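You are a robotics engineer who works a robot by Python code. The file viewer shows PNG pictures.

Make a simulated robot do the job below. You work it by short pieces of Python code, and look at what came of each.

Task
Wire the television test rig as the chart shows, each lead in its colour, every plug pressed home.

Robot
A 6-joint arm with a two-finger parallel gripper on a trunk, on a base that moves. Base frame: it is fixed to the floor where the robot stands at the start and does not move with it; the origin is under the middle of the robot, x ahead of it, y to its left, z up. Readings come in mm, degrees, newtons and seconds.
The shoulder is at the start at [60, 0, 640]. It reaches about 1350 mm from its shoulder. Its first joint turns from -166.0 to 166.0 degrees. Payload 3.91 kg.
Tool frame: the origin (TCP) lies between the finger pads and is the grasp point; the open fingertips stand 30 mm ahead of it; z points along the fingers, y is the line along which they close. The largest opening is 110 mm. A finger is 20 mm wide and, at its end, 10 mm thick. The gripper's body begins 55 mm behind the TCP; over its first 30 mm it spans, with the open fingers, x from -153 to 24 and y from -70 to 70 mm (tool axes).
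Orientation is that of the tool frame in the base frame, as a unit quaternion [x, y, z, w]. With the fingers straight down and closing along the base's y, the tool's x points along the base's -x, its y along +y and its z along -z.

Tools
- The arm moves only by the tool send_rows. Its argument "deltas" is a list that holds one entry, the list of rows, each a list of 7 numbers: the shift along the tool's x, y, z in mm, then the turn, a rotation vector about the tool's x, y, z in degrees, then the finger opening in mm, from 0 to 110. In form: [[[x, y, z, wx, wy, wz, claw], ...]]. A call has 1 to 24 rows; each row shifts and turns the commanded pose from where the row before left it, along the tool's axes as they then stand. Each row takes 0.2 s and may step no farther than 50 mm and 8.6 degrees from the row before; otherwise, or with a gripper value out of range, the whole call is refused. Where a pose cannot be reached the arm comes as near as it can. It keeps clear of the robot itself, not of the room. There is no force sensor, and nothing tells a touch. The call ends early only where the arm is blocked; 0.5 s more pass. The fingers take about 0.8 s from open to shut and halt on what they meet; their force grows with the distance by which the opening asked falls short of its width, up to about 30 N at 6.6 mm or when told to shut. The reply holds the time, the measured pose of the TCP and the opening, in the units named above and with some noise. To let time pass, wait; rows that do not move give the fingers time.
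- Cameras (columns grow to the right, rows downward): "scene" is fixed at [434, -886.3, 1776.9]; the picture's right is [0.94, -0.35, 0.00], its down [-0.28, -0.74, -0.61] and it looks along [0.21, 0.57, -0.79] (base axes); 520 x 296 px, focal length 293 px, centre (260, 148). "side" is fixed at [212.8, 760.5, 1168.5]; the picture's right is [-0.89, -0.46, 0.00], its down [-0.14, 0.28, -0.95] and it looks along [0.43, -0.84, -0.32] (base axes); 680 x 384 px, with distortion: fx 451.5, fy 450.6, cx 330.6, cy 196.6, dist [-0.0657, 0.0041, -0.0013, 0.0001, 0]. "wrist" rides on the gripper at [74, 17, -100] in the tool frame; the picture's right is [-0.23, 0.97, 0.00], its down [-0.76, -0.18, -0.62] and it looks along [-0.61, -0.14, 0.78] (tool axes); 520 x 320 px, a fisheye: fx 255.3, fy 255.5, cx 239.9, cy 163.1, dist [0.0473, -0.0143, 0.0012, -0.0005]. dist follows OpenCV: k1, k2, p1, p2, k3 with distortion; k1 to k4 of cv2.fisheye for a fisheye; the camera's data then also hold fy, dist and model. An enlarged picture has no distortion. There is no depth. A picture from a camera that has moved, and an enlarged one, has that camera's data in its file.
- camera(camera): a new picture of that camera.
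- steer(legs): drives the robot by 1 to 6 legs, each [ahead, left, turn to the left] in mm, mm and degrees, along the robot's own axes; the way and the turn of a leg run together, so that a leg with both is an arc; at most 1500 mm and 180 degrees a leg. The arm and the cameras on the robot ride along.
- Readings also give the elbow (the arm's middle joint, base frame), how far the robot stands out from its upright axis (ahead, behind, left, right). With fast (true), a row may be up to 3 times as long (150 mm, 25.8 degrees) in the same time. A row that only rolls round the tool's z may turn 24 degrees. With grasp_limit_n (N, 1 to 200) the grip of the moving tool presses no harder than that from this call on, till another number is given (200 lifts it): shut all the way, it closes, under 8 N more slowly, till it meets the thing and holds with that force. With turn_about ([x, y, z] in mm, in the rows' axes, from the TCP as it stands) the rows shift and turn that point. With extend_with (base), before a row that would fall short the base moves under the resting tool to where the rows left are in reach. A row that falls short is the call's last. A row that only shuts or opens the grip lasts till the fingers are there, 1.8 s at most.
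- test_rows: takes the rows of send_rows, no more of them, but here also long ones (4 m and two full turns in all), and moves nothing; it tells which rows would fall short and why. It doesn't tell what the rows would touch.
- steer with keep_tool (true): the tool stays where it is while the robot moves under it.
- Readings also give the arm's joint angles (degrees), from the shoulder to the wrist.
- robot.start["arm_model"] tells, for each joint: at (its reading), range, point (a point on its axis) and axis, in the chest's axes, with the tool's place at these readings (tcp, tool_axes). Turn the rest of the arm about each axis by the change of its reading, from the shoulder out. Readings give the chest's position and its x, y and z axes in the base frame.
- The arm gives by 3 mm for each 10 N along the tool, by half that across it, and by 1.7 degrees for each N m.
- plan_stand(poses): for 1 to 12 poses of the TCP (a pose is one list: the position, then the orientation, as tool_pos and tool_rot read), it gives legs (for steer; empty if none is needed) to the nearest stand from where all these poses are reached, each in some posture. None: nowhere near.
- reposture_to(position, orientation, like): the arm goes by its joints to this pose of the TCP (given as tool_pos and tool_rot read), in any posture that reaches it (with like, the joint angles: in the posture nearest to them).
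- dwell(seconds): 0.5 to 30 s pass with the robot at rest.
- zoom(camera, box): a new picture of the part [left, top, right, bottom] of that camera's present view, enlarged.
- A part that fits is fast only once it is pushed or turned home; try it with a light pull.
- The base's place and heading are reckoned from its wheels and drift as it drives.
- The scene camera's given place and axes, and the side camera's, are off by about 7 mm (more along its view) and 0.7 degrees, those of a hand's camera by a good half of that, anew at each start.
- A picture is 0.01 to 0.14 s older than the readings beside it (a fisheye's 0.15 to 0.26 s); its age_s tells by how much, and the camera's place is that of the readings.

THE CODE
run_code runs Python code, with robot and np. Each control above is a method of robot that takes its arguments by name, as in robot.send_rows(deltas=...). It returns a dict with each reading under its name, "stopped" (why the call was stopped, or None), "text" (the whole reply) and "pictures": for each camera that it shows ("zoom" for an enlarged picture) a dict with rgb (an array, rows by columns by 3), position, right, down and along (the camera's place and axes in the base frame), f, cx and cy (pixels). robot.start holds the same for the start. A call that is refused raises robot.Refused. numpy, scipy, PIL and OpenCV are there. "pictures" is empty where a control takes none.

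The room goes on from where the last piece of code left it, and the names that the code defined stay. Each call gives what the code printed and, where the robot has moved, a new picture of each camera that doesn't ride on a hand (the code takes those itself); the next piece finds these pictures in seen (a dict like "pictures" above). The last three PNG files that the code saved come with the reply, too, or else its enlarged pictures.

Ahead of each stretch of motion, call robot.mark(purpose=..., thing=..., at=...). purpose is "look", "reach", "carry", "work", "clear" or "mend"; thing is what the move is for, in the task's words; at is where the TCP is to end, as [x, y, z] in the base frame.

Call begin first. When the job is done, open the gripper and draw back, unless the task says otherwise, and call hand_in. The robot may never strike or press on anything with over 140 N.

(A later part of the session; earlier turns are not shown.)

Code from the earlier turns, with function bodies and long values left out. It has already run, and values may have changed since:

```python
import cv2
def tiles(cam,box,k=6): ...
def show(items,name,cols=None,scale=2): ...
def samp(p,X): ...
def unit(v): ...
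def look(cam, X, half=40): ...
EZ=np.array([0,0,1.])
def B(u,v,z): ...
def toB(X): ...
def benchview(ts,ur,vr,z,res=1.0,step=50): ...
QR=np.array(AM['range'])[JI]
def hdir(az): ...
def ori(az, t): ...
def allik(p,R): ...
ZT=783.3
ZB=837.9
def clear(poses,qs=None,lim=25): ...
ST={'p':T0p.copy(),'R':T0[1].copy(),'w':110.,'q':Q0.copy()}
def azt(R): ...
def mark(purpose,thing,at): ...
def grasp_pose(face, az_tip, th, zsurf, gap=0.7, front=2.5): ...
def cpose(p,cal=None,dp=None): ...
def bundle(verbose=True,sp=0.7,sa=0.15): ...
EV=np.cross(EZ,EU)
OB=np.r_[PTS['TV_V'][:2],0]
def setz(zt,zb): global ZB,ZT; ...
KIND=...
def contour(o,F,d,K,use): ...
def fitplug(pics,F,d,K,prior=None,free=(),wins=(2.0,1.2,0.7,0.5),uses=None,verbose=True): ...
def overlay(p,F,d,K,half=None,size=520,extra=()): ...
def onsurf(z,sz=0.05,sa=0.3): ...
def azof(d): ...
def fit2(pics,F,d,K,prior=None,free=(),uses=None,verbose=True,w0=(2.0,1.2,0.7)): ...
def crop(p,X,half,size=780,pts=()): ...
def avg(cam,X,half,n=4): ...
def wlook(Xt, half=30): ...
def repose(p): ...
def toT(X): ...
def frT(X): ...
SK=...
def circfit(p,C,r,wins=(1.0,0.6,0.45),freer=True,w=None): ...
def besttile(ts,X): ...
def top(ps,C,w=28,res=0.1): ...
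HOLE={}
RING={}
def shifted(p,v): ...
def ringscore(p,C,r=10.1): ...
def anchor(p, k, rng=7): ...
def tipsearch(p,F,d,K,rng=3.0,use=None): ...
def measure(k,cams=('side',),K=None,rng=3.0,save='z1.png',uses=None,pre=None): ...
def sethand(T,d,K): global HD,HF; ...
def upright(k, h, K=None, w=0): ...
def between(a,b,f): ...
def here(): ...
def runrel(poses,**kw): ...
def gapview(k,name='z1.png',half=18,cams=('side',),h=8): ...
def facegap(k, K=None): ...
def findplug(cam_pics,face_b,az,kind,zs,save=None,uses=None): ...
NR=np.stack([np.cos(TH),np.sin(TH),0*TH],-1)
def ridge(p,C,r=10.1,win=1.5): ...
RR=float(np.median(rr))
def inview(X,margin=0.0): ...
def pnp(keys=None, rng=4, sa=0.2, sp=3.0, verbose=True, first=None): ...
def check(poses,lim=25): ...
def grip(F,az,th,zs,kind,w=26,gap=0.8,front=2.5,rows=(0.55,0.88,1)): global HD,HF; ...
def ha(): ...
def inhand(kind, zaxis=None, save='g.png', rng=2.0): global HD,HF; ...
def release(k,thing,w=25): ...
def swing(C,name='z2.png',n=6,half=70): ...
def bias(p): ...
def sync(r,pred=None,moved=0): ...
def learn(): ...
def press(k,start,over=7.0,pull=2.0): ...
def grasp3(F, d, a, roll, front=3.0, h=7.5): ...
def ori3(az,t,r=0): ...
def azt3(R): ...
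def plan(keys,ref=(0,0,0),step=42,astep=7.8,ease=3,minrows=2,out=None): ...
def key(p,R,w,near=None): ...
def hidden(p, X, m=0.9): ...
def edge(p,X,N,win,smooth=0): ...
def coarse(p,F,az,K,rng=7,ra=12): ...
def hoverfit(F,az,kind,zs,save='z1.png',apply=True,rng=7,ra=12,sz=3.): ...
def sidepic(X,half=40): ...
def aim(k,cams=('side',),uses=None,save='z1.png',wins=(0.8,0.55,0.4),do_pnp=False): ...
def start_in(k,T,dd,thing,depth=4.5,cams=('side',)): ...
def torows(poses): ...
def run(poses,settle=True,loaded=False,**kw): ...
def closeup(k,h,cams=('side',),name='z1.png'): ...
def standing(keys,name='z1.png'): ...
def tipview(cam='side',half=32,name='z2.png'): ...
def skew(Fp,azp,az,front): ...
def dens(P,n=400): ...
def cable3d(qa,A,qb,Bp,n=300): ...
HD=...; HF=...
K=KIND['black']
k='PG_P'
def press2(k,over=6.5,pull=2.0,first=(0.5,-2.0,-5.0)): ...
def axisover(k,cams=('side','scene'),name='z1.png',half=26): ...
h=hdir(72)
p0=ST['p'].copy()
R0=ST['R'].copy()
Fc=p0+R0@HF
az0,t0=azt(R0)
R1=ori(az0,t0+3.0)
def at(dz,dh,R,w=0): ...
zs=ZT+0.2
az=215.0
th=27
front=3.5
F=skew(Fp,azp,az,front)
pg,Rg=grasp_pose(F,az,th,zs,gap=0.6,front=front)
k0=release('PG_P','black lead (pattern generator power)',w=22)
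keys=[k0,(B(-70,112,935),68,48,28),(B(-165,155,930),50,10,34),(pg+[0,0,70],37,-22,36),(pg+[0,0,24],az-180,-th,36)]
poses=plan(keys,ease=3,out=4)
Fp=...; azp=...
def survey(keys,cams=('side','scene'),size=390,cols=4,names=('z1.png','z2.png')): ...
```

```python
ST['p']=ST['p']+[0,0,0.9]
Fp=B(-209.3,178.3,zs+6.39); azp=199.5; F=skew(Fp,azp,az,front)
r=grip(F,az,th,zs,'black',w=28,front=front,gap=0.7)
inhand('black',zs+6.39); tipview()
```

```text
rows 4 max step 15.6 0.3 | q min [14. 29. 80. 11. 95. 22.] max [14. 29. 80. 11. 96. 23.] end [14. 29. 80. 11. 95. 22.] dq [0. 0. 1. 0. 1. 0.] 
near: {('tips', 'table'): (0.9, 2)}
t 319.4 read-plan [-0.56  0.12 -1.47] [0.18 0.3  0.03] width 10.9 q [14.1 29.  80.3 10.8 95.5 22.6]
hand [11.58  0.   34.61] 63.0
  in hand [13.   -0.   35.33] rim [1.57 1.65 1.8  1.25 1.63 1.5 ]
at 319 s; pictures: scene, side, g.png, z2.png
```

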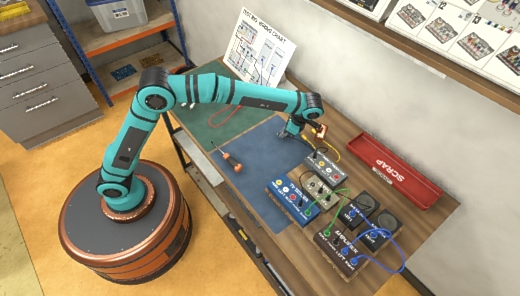

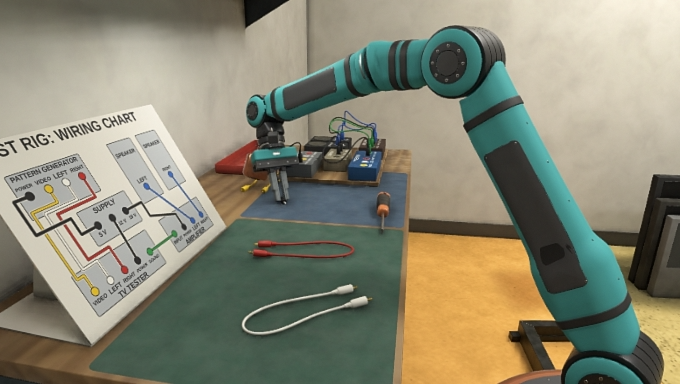

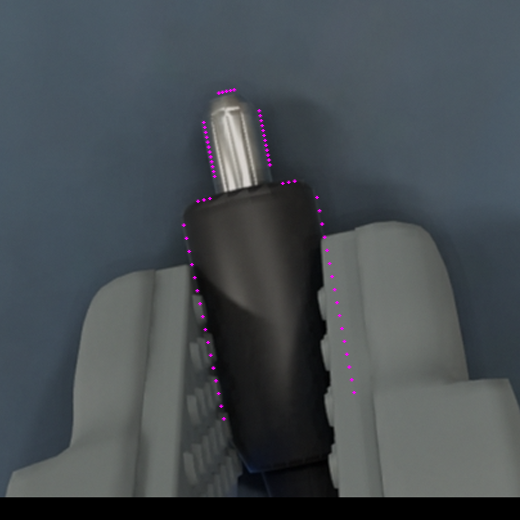

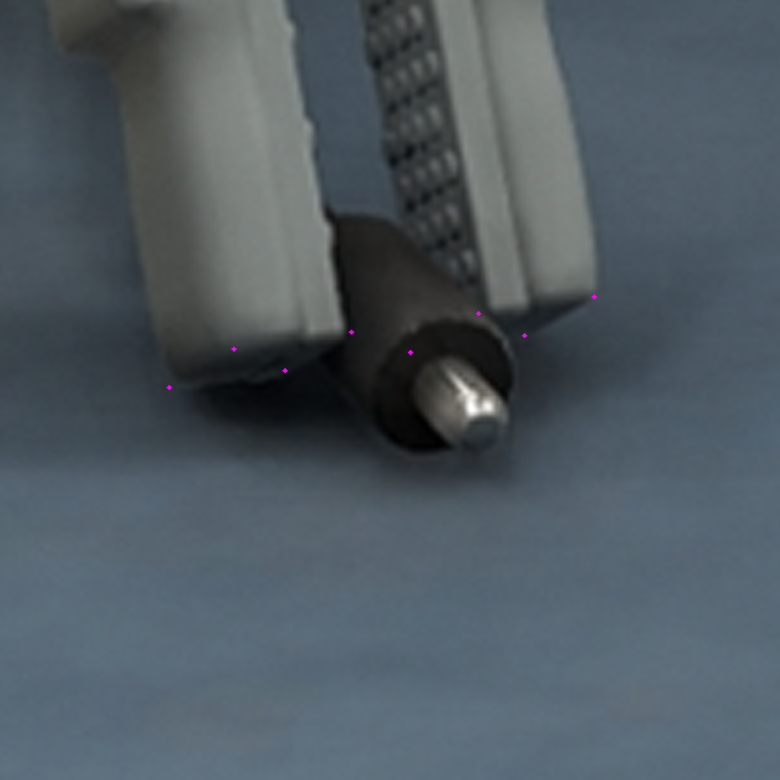

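```python
def relief(k,T,dd,cam='side',name='z3.png',apply=False):
    # lean of the held plug from its strain relief, seen by a fixed camera
    K_=KIND[SK[k]]; F=T-K_['lp']*dd; c=F-16*dd; p=sidepic(c,40) if cam=='side' else look(cam,c,40); o,_=cpose(p); n=unit(np.cross(dd,c-o))
    ss=np.linspace(29,35,7); rr=np.interp(ss,[26,36],[3.7,2.65]); offs=np.arange(-4,4.01,0.05); sc=[]
    for x in offs:
        t=0
        for s in(-1,1):
            P=F-ss[:,None]*dd+(x+s*rr)[:,None]*n; A,_=samp(p,P+0.5*n); Bb,_=samp(p,P-0.5*n); t+=np.sqrt(np.linalg.norm(np.sqrt(np.maximum(A,0)+4)-np.sqrt(np.maximum(Bb,0)+4),axis=-1).mean())
        sc.append(t)
    x=offs[int(np.argmax(sc))]; print('  relief off by %.2f along'%x,toB(OB+n),'-> %.1f deg'%np.degrees(x/(32+0.5*K_['lp'])))
    pts=[F-s_*dd+(x+s*r_)*n for s_,r_ in zip(ss[::2],rr[::2]) for s in(-1,1)]+[F+h_*dd+s*K_['rp']*n for h_ in(1.5,4,6.5) for s in(-1,1)]+[F-s_*dd for s_ in (0,26,36)]
    im=crop(p,c,30,780,pts)[1]; show([np.clip(255*(im/255.)**0.7,0,255)],name,scale=1)
    return unit(dd-x/(32+0.5*K_['lp'])*n)
tl=ha(); k='S5'; hf=HOLE[k]+[0,0,K['lp']+16]
keys=[(B(-208,177,825),36,-24,0),(B(-175,140,898),51,10,0),(B(-90,97,935),68,48,0),(B(15,89,918),73,61,0),(B(68,91,888),73,tl,0),(hf,73,tl,0)]
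poses=plan(keys,ref=HF,step=38,ease=3,out=5)
R_=ori(73,tl); print(clear([(HOLE[k]-R_@HF,R_,22)],None,20))
if check(poses):
    mark('carry','black lead (to supply 5 V)',hf-R_@HF)
    r=run(poses)
    pnp(first=k,rng=5)
    T,dd=aim(k); d2=relief(k,T,dd)
    ts=tiles('scene',[262,130,380,235]); show([benchview(ts,(-150,200),(-60,330),ZB,res=0.5)],'z2.png',scale=1)
```

```text
{('tips', 'SUP'): (5.1, 0), ('tips', 'plug S12'): (10.1, 0), ('fing', 'SUP'): (15.6, 0), ('rail', 'plug TV_P'): (-2.5, 0), ('cam', 'TV'): (5.4, 0)}
rows 20 max step 36.7 7.5 | q min [  13.    1.   78.   -1.   29. -102.] max [ 39.  29. 108.  83.  96.  23.] end [  39.   14.  104.   83.   35. -102.] dq [ 4.  3.  3. 18.  8. 21.] 
near: {('tips', 'table'): (13.0, 0), ('orange', 'PG'): (21.7, 0), ('tips', 'plug S12'): (20.6, 19), ('rail', 'plug TV_P'): (6.0, 19), ('cam', 'TV'): (20.5, 19)}
t 324.5 read-plan [-1.4  -1.01 -3.73] [ 0.01 -0.18  0.07] width 10.9 q [  39.3   14.2  104.7   84.2   34.5 -103.1]
  pnp {'S5': 72, 'TV_R': 72, 'PG_R': 32} res 0.15 shift [ 0.6  -1.23 -0.44] turn [-0.11  0.13  0.  ] sd [0.07 0.05 0.02 0.05 0.01 0.02]
fit: n 82 median 0.33 sd [0.08 0.03 0.05 0.51 0.38] {}
  predicted tip-hole [-0.8  -2.15 12.05] | fitted [-0.48 -0.91 12.15] tilt [0.3  1.98]
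  relief off by 1.20 along [ 0.16 -0.99 -0.03] -> 1.9 deg
at 324 s; pictures: scene, side, z1.png, z3.png, z2.png
```

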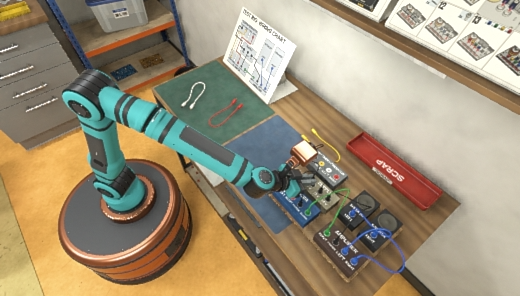

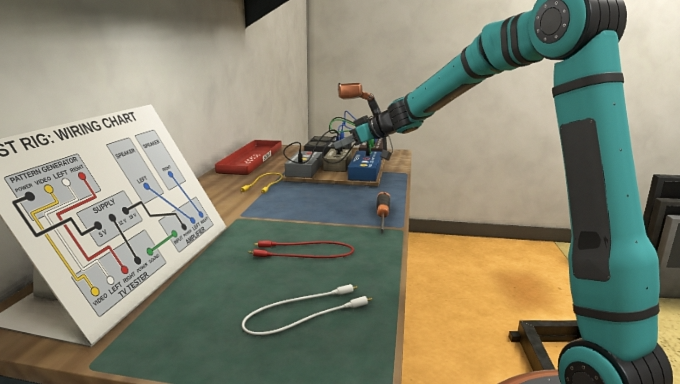

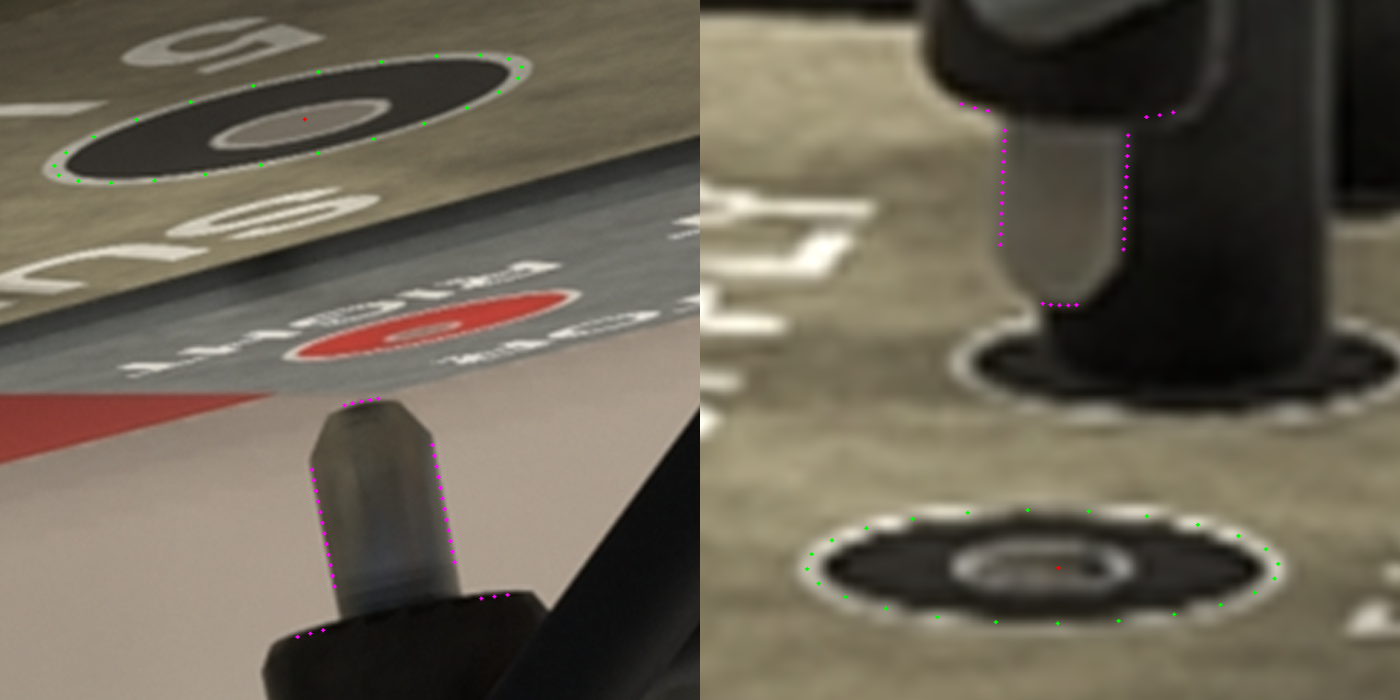

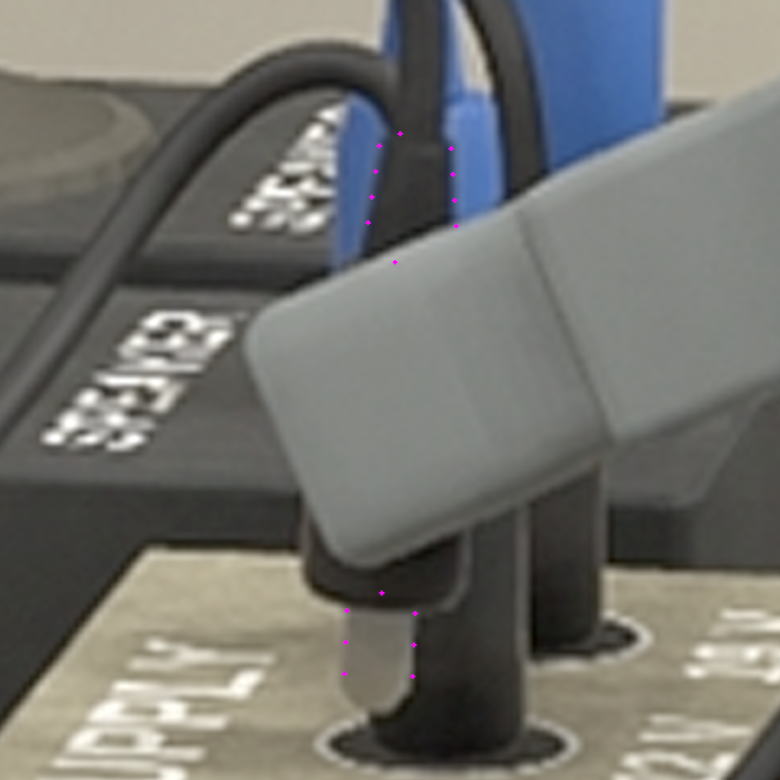

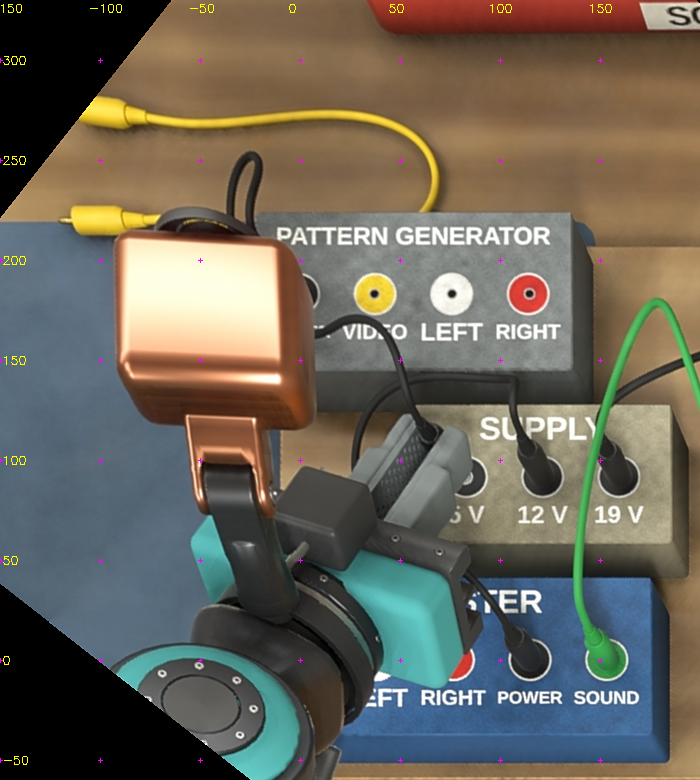

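```python
learn()
y=ST['R'][:,1]; d2=unit(d2-(d2@y)*y); print(np.degrees(toB(OB+d2)))
sethand(T+0.1*EV,d2,K); print(ha())
mark('work','black lead (supply 5 V)',upright(k,-K['lp'])[0])
poses=[between(here(),upright(k,7.5),0.6),upright(k,4.5),upright(k,2.5)]
poses=[(p,R,0) for p,R,w in poses]
if check(poses,6):
    r=runrel(poses); closeup(k,2.5); T=frT(HF+K['lp']*HD); d3=relief(k,T,ST['R']@HD)
```

```text
bias [ 2.1  2.1 -1.3]
[  0.97   3.54 -57.18]
59.32090803159767
rows 3 max step 4.4 2.2 | q min [ 39.  14. 103.  77.  33. -99.] max [ 39.  15. 104.  79.  34. -96.] end [ 39.  15. 104.  77.  33. -97.] dq [0. 0. 1. 5. 1. 4.] 
near: {('rail', 'plug TV_P'): (-1.0, 2)}
t 326.0 read-plan [-0.18  0.17  0.96] [-0.06 -0.19 -0.  ] width 10.9 q [ 38.8  14.6 103.6  76.9  33.6 -96.5]
  relief off by 0.45 along [ 0.16 -0.99 -0.  ] -> 0.7 deg
at 326 s; pictures: scene, side, z1.png, z3.png
```

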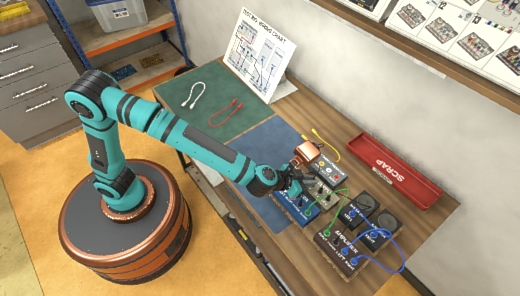

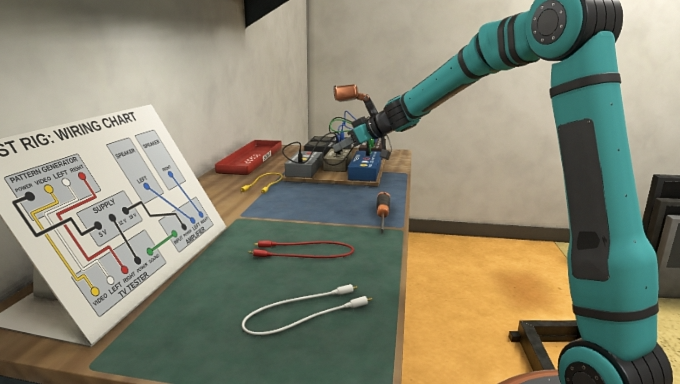

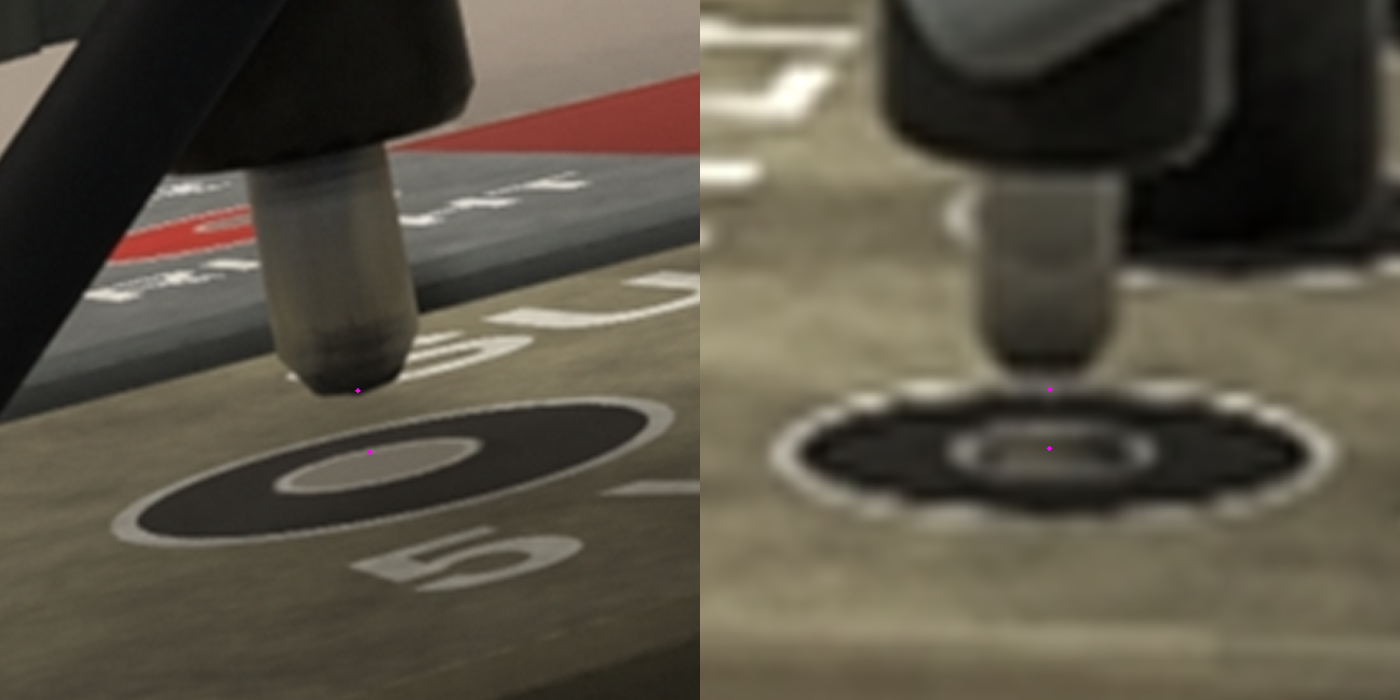

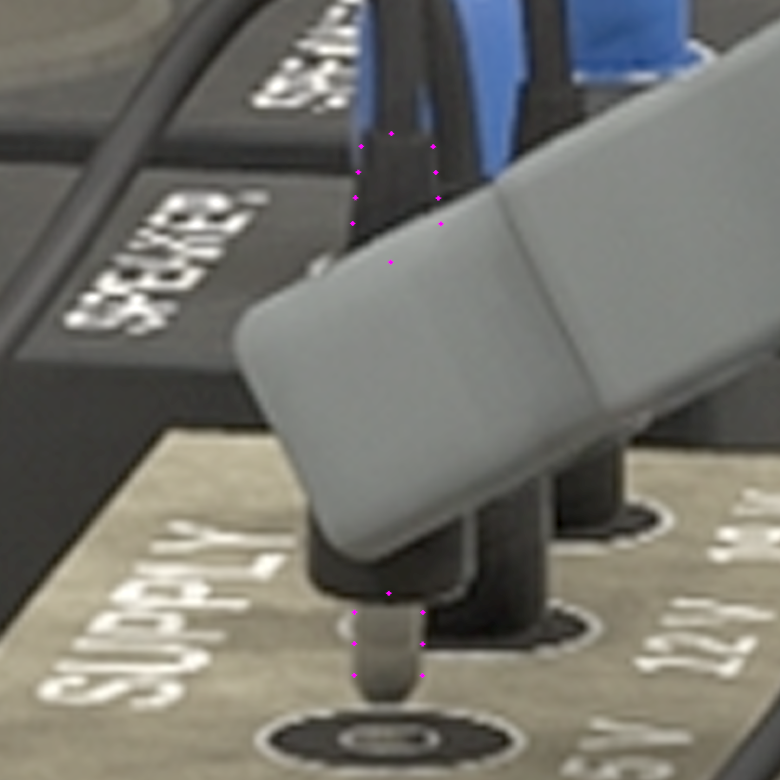

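```python
ST['p']=ST['p']+[0,0,0.7]
r=press2(k)
def seat(k,name='z1.png'):
    c=HOLE[k]+[0,0,3]; w=wlook(toT(c),25); im=np.rot90(crop(w,c,11,780)[1],2).astype(float)
    c=HOLE[k]+[0,0,18]; p=sidepic(c,40); o,_=cpose(p); n=unit(np.cross(EZ,c-o)); K_=KIND[SK[k]]
    pts=[HOLE[k]+[0,0,h] for h in (0,26,36)]+[HOLE[k]+[0,0,h]+s*K_['rb']*n for h in (1,) for s in(-1,1)]+list(RING[k]+RR*NR[::9])
    show([np.clip(255*(im/255)**0.6,0,255),np.clip(255*(crop(p,c,26,780,pts)[1]/255.)**0.7,0,255)],name,scale=1)
seat(k)
```

```text
t 327.6 read-plan [-0.45  0.02  6.27] [-0.24 -0.79 -0.02] width 10.9 q [  38.8   15.2  104.5   80.    33.3 -100. ]
t 328.8 read-plan [-0.06  0.28 -0.87] [-0.11  0.24  0.02] width 10.9 q [ 38.8  15.1 104.1  77.6  33.3 -97.7]
at 329 s; pictures: scene, side, z1.png
```

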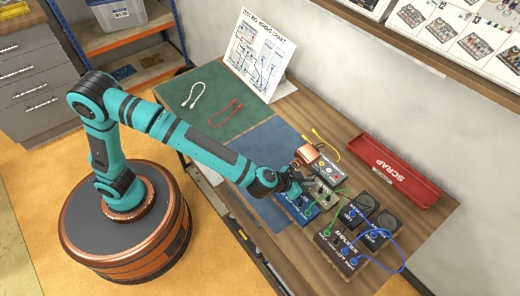

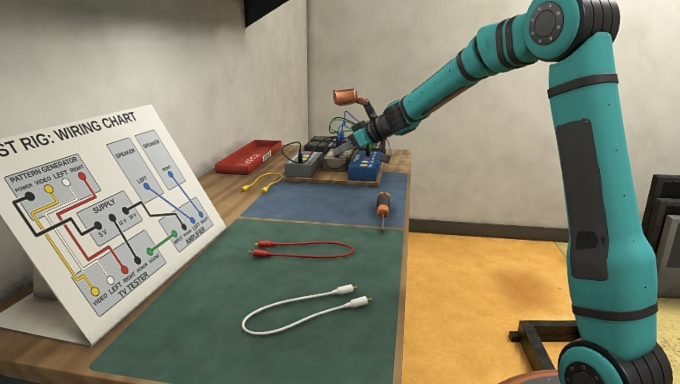

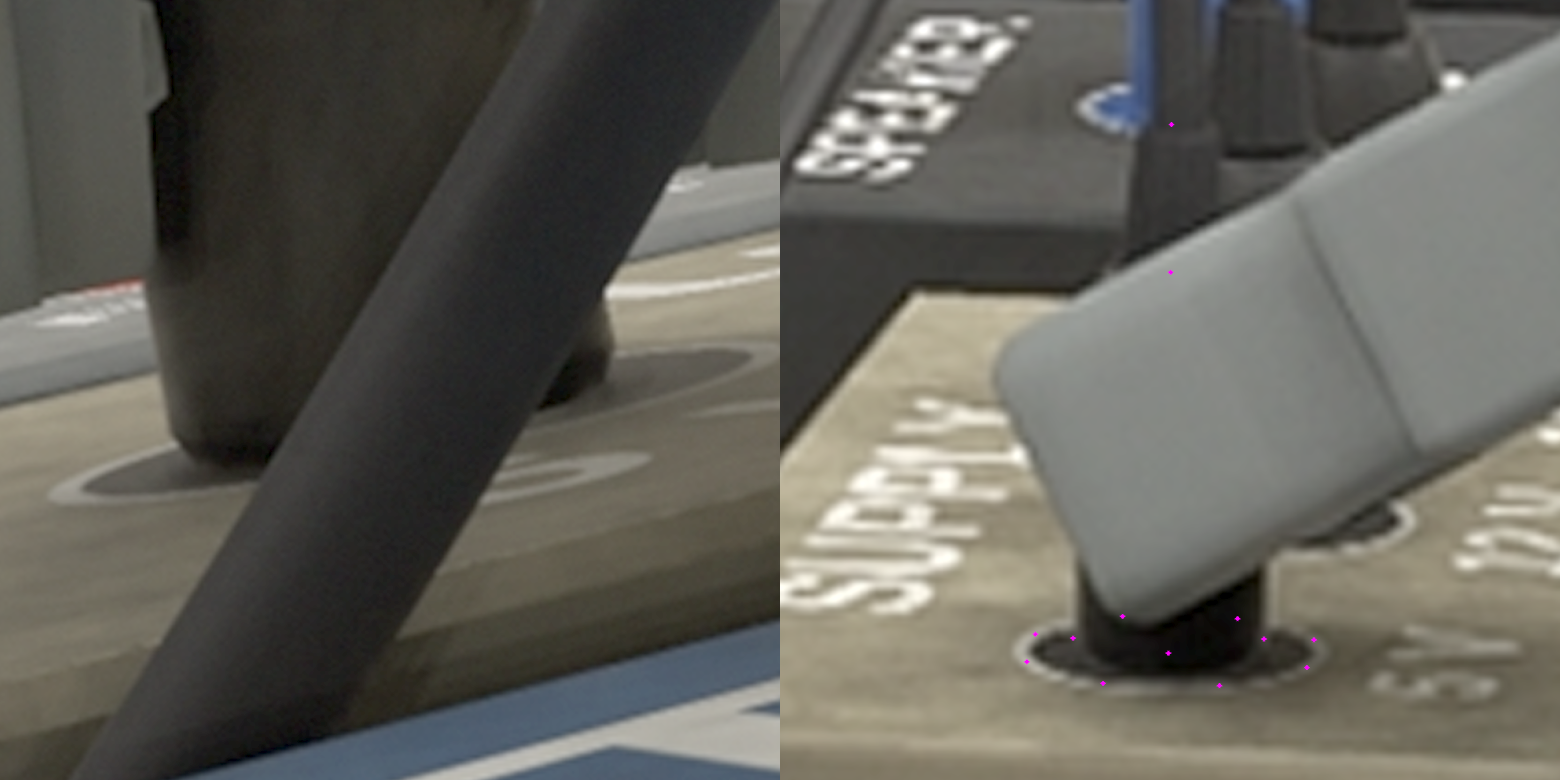

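```python
zs=ZT+0.2; RP=[]
for i,(fb,a) in enumerate([((-507,156),115),((-459,158),102)]):
    X=B(*fb,ZT+7)-10*hdir(a); pics=[look('scene',X,40),sidepic(X,30)]
    RP.append(findplug(pics,fb,a,'rca',zs,save='z%d.png'%(i+1)))
print(QR)
for Fq,dq in RP:
    pg,Rg=grasp_pose(Fq,azof(dq),27,zs,gap=0.6,front=3.5); print(allik(pg,Rg))
```

```text
fit: n 81 median 1.25 sd [0.13 0.12 0.08 0.45 0.35] {}
plug at [-506.53  154.19  787.54] az 121.8 pitch -6.0
fit: n 83 median 0.4 sd [0.11 0.13 0.07 0.4  0.37] {}
plug at [-456.23  155.83  788.13] az 102.9 pitch 0.5
[[-164.  164.]
 [ -84.  118.]
 [   2.  147.]
 [-164.  164.]
 [-115.  115.]
 [-172.  172.]]
[([-5, 2, 118, -153, -43, -61], 'ok'), ([-5, 2, 118, 27, 43, 119], 'ok')]
[([-4, 1, 119, -161, -37, -39], 'ok'), ([-4, 1, 119, 19, 37, 141], 'ok')]
at 329 s; pictures: z1.png, z2.png
```

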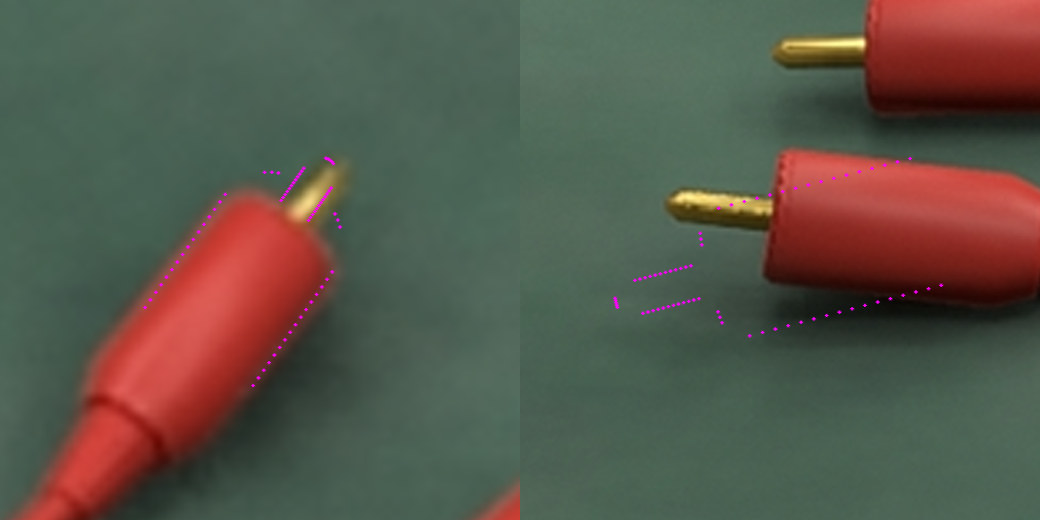

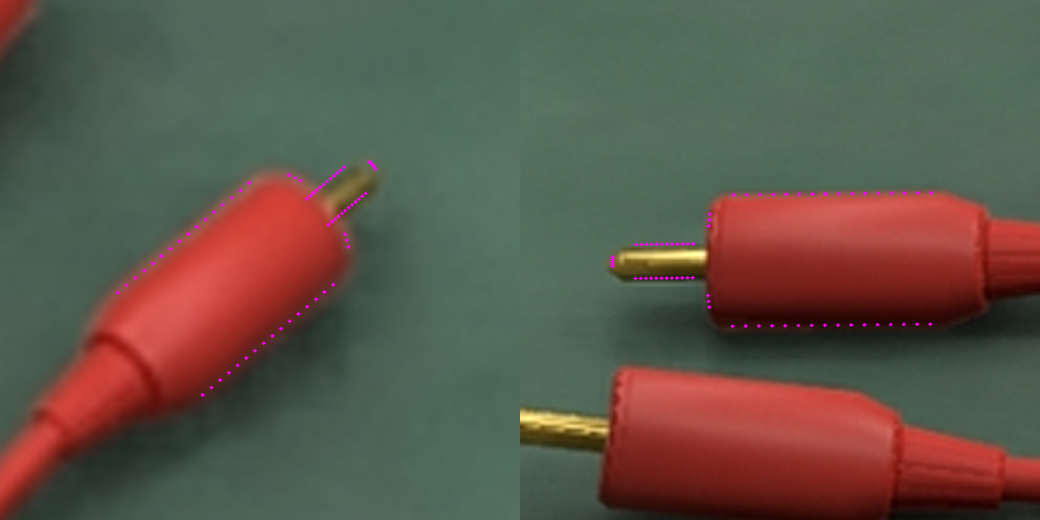

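```python
KIND['rca']['rp']=1.5; K=KIND['rca']
F=B(-456.2,155.8,zs+K['rb']); az=102.9; th=27; front=3.5
pg,Rg=grasp_pose(F,az,th,zs,gap=0.6,front=front)
k0=release('S5','black lead (supply 5 V)',w=22)
keys=[k0,(B(5,0,945),68,46,26),(B(-170,30,968),25,10,30),(B(-365,105,930),-48,-18,34),(pg+[0,0,65],-74,-25,34),(pg+[0,0,24],az-180,-th,34)]
poses=plan(keys,ease=3,out=4)
if check(poses):
    mark('reach','red lead',pg)
    r=run(poses)
    F,az=hoverfit(F,az,'rca',zs,apply=False,sz=0.4)
    tipview()
    ts=tiles('scene',[262,130,390,245]); show([benchview(ts,(-200,220),(-60,340),ZB,res=0.5)],'z3.png',scale=1)
```

```text
t 329.9 read-plan [0.31 0.74 2.51] [-0.26 -0.15  0.  ] width 22.0 q [ 38.7  15.1 104.   78.2  33.2 -98.2]
rows 28 max step 41.0 7.6 | q min [ -4.  -1.  97.  -6.  34. -97.] max [ 40.  14. 118.  77.  80. 143.] end [ -4.  -0. 118.  18.  39. 143.] dq [ 3.  4.  3. 16.  6. 19.] 
near: {('tips', 'SUP'): (13.8, 0), ('tips', 'plug S12'): (11.9, 0), ('tips', 'plug S5'): (3.4, 0), ('fing', 'plug TV_P'): (22.3, 0), ('fing', 'plug S5'): (18.6, 0), ('rail', 'plug TV_P'): (3.5, 0), ('cam', 'TV'): (21.4, 0), ('tips', 'table'): (24.8, 27)}
t 337.1 read-plan [-0.45  1.97  3.38] [-0.01 -0.01 -0.21] width 34.0 q [ -4.   -0.5 117.6  17.9  39.4 142.9]
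fit: n 45 median 0.58 sd [0.11 0.05 0.45 0.5  1.14] {}
plug at [-456.98  157.17  789.76] az 102.4 pitch 0.0 hand is higher than thought by -1.84
at 337 s; pictures: scene, side, z1.png, z2.png, z3.png
```

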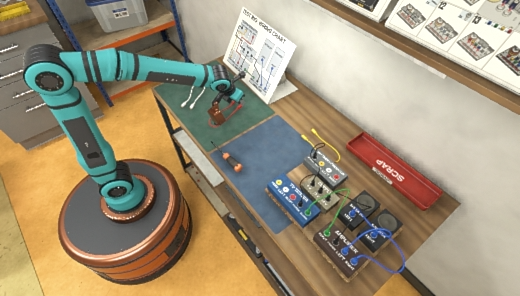

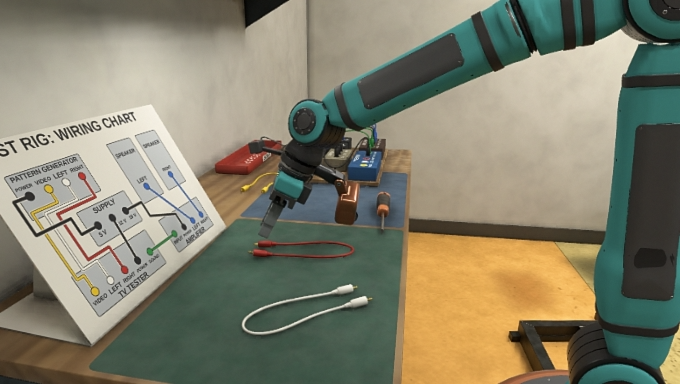

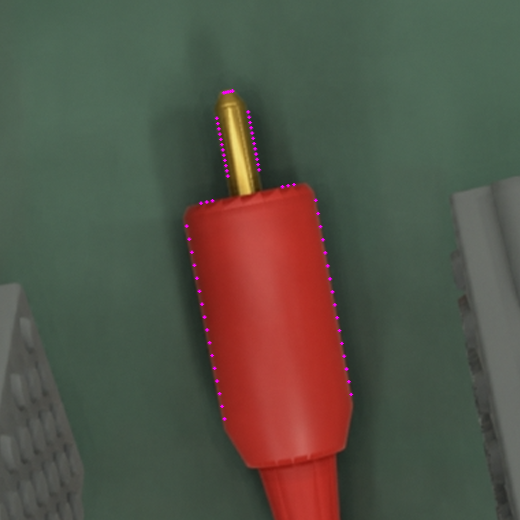

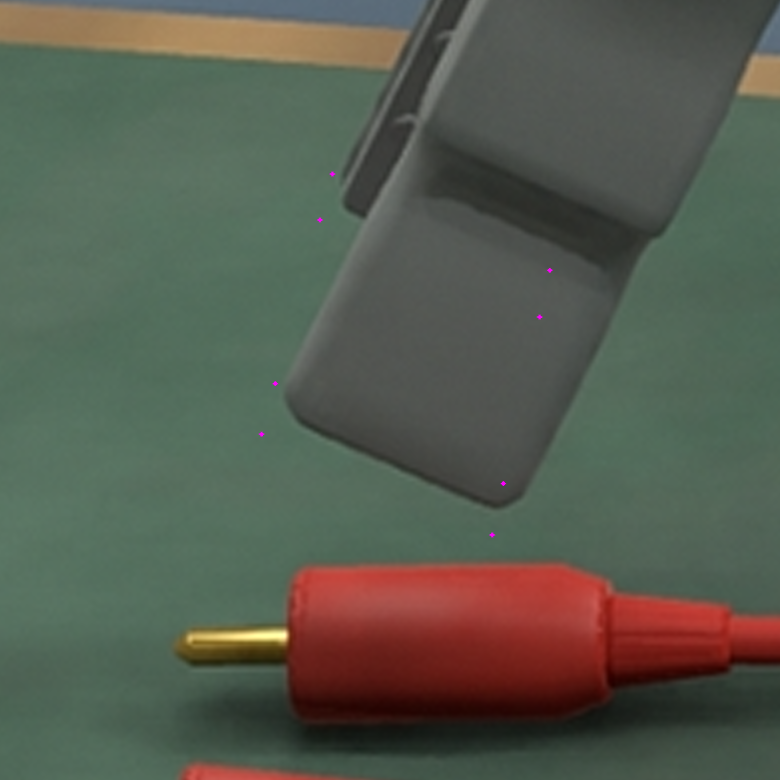

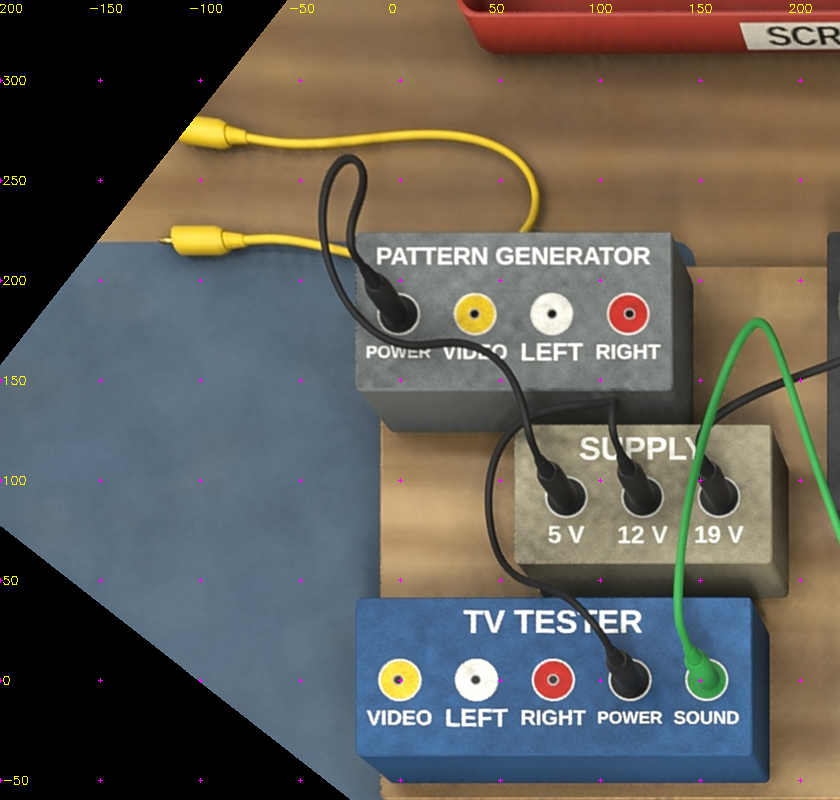

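```python
ST['p']=ST['p']+[0,0,1.0]
w=wlook(toT(F-4*hdir(az)),33)
Fq,dq,Kq=fitplug([w],B(*toB(F)[:2],zs+6.3),hdir(az),K,onsurf(zs+6.3,0.02,0.5),free=('rb','rp','lp'),wins=(0.9,0.6,0.4),uses=[{}])
print(toB(Fq),azof(dq),Kq)
KIND['rca']['rb']=round(float(np.clip(Kq['rb'],6.2,6.45)),2); K=KIND['rca']
F=B(*toB(Fq)[:2],zs+K['rb']); az=azof(dq)
r=grip(F,az,th,zs,'rca',w=24,front=front,gap=0.7)
inhand('rca',zs+K['rb']); tipview()
```

```text
fit: n 77 median 0.45 sd [0.06 0.03 0.1  0.19 0.39 0.01 0.02 0.09] {'rb': np.float64(6.454), 'rp': np.float64(0.725), 'lp': np.float64(8.582)}
[-457.24  157.14  788.  ] 101.9736997963191 {'rb': np.float64(6.454302948415386), 'rp': np.float64(0.7245970227503865), 'lp': np.float64(8.58249576917861), 'ch': 1.5}
rows 4 max step 15.5 0.6 | q min [ -4.   0. 119.  18.  36. 143.] max [ -4.   1. 120.  19.  38. 143.] end [ -4.   1. 120.  19.  36. 143.] dq [0. 1. 1. 0. 2. 0.] 
near: {('tips', 'table'): (0.9, 2)}
t 339.1 read-plan [-0.52  1.   -0.8 ] [-0.05  0.07  0.21] width 11.0 q [ -4.1   0.7 119.6  18.8  36.4 142.2]
hand [11.61  0.   34.56] 63.0
  in hand [11.95 -0.   34.73] rim [0.39 0.39 0.39 0.37 0.38 0.34]
at 339 s; pictures: scene, side, g.png, z2.png
```

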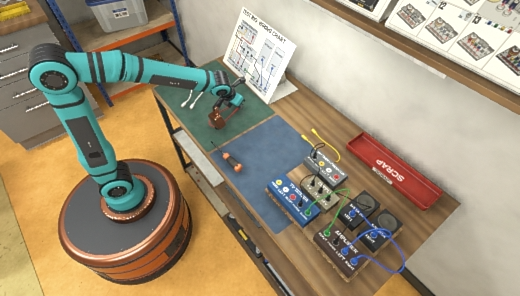

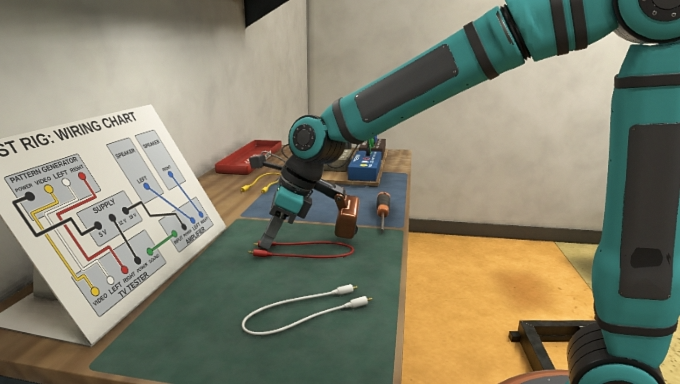

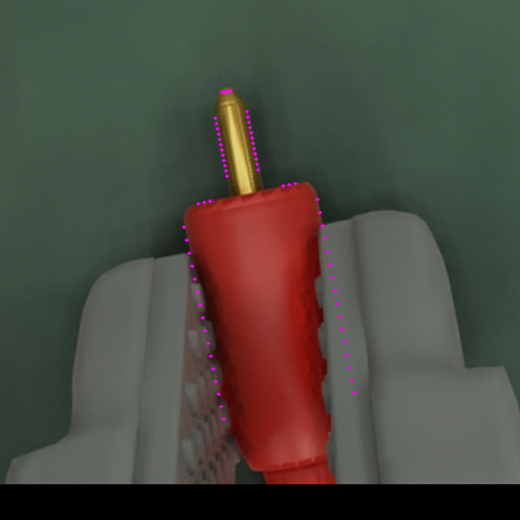

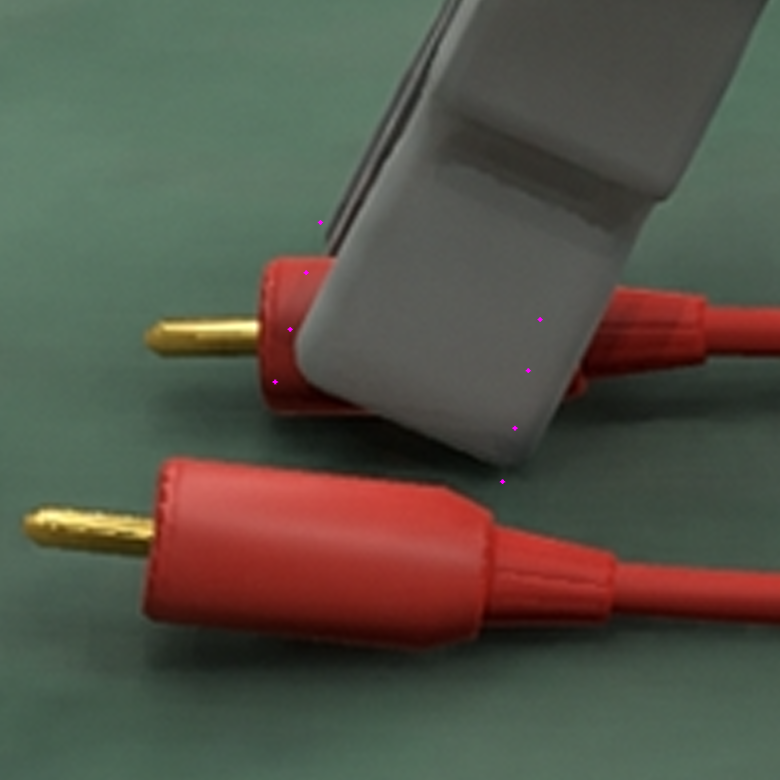

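```python
KIND['rca']['rb']=6.38; K=KIND['rca']; tl=ha(); k='TV_R'
keys=[(B(-457,155,825),-77,-25,0),(B(-455,112,940),-52,3,0),(B(-460,85,1062),0,38,0),(B(-425,60,1130),45,57,0),(B(-315,10,1137),72,tl,0),(B(-212,-29,1134),80,tl,0)]
poses=plan(keys,ref=HF,ease=3,out=7)
if check(poses):
    mark('carry','red lead (TV tester right)',HOLE[k]+[0,0,25]-ori(80,tl)@HF)
    r=run(poses)
    swing(B(-205,12,870),n=6,half=80)
```

```text
rows 31 max step 41.7 7.7 | q min [-23. -24.  91. -50.  29. -62.] max [ 33.   3. 118.  52.  95. 145.] end [ 33. -19. 110.  52.  46. -62.] dq [10.  3.  5. 29. 10. 33.] 
near: {('tips', 'table'): (14.7, 0)}
t 347.1 read-plan [-1.48 -0.56 -1.88] [-0.08 -0.01 -0.02] width 11.0 q [ 32.6 -18.7 109.8  52.2  45.7 -62.5]
at 349 s; pictures: scene, side, z2.png
```

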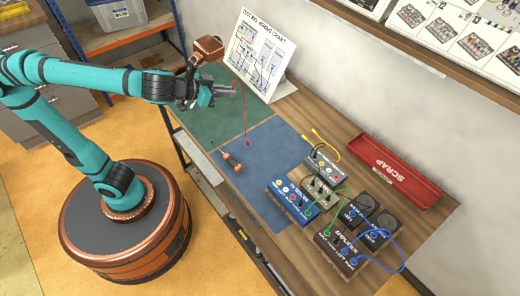

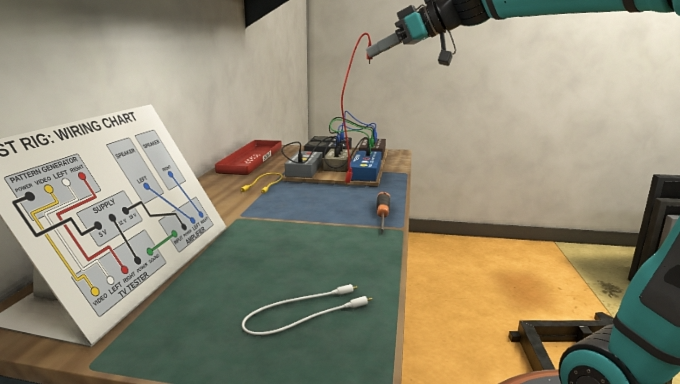

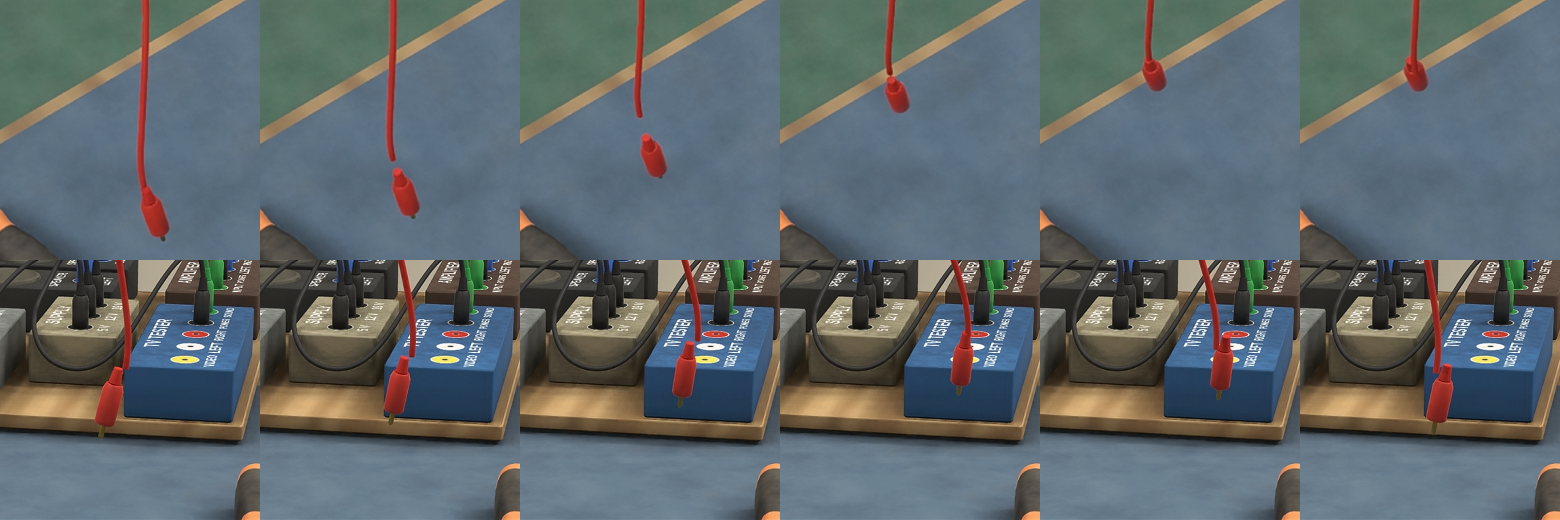

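```python
r=robot.dwell(seconds=3.0)
swing(B(-205,12,870),n=6,half=80)
```

```text
at 358 s; pictures: scene, side, z2.png
```

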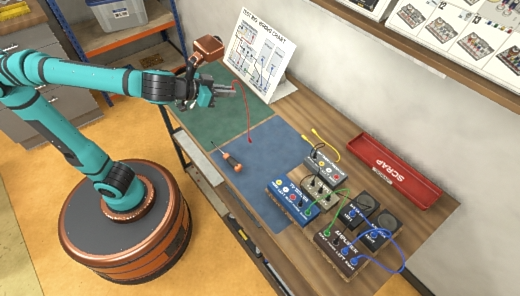

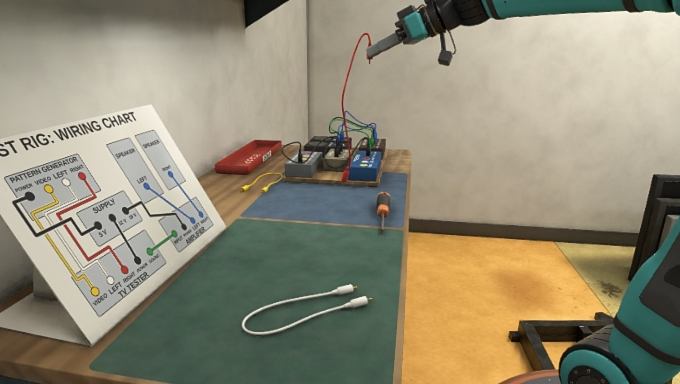

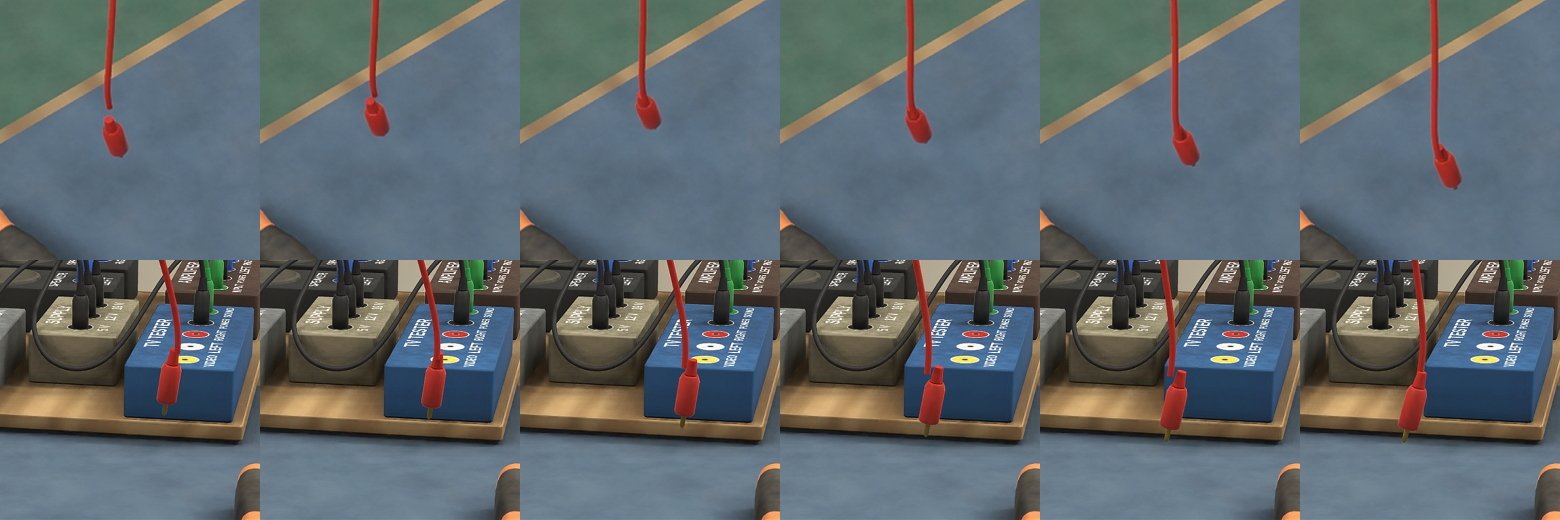

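```python
hf=HOLE[k]+[0,0,K['lp']+16]
keys=[(B(-198,-28,1075),80,tl,0),(B(-85,-18,985),80,tl,0),(B(35,-5,903),80,tl,0),(hf,80,tl,0)]
poses=plan(keys,ref=HF,step=36,ease=3,out=5)
R_=ori(80,tl); print(clear([(HOLE[k]-R_@HF,R_,22)],None,20))
if check(poses):
    r=run(poses)
    pnp(first=k,rng=5)
    T,dd=aim(k); d2=relief(k,T,dd)
    ts=tiles('scene',[225,125,370,245]); show([benchview(ts,(-280,200),(-100,260),ZT+6,res=0.5)],'z2.png',scale=1)
```

```text
{('tips', 'TV'): (3.9, 0), ('tips', 'plug TV_P'): (9.8, 0), ('fing', 'TV'): (14.4, 0), ('fing', 'plug TV_P'): (16.4, 0)}
rows 15 max step 34.3 0.0 | q min [  33.  -19.  108.   53.   43. -107.] max [ 47.  12. 116.  79.  47. -64.] end [  47.   12.  108.   79.   47. -107.] dq [2. 3. 2. 4. 1. 5.] 
near: {('tips', 'plug TV_P'): (20.6, 14), ('fing', 'plug TV_P'): (24.7, 14)}
t 365.9 read-plan [ 1.36 -0.02  1.76] [-0.08  0.   -0.05] width 11.0 q [  47.2   11.4  108.    79.4   47.2 -106.6]
  pnp {'TV_R': 72, 'TV_V': 72} res 0.13 shift [ 0.44 -0.32 -0.35] turn [-0.14 -0.08  0.02] sd [0.17 0.11 0.04 0.04 0.06 0.17]
fit: n 82 median 0.55 sd [0.08 0.03 0.07 0.24 0.24] {}
  predicted tip-hole [ 1.63 -0.44 17.02] | fitted [ 1.57 -0.3  16.41] tilt [-0.29 -1.11]
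  relief off by 0.30 along [ 0.1  -0.99  0.02] -> 0.5 deg
at 366 s; pictures: scene, side, z1.png, z3.png, z2.png
```

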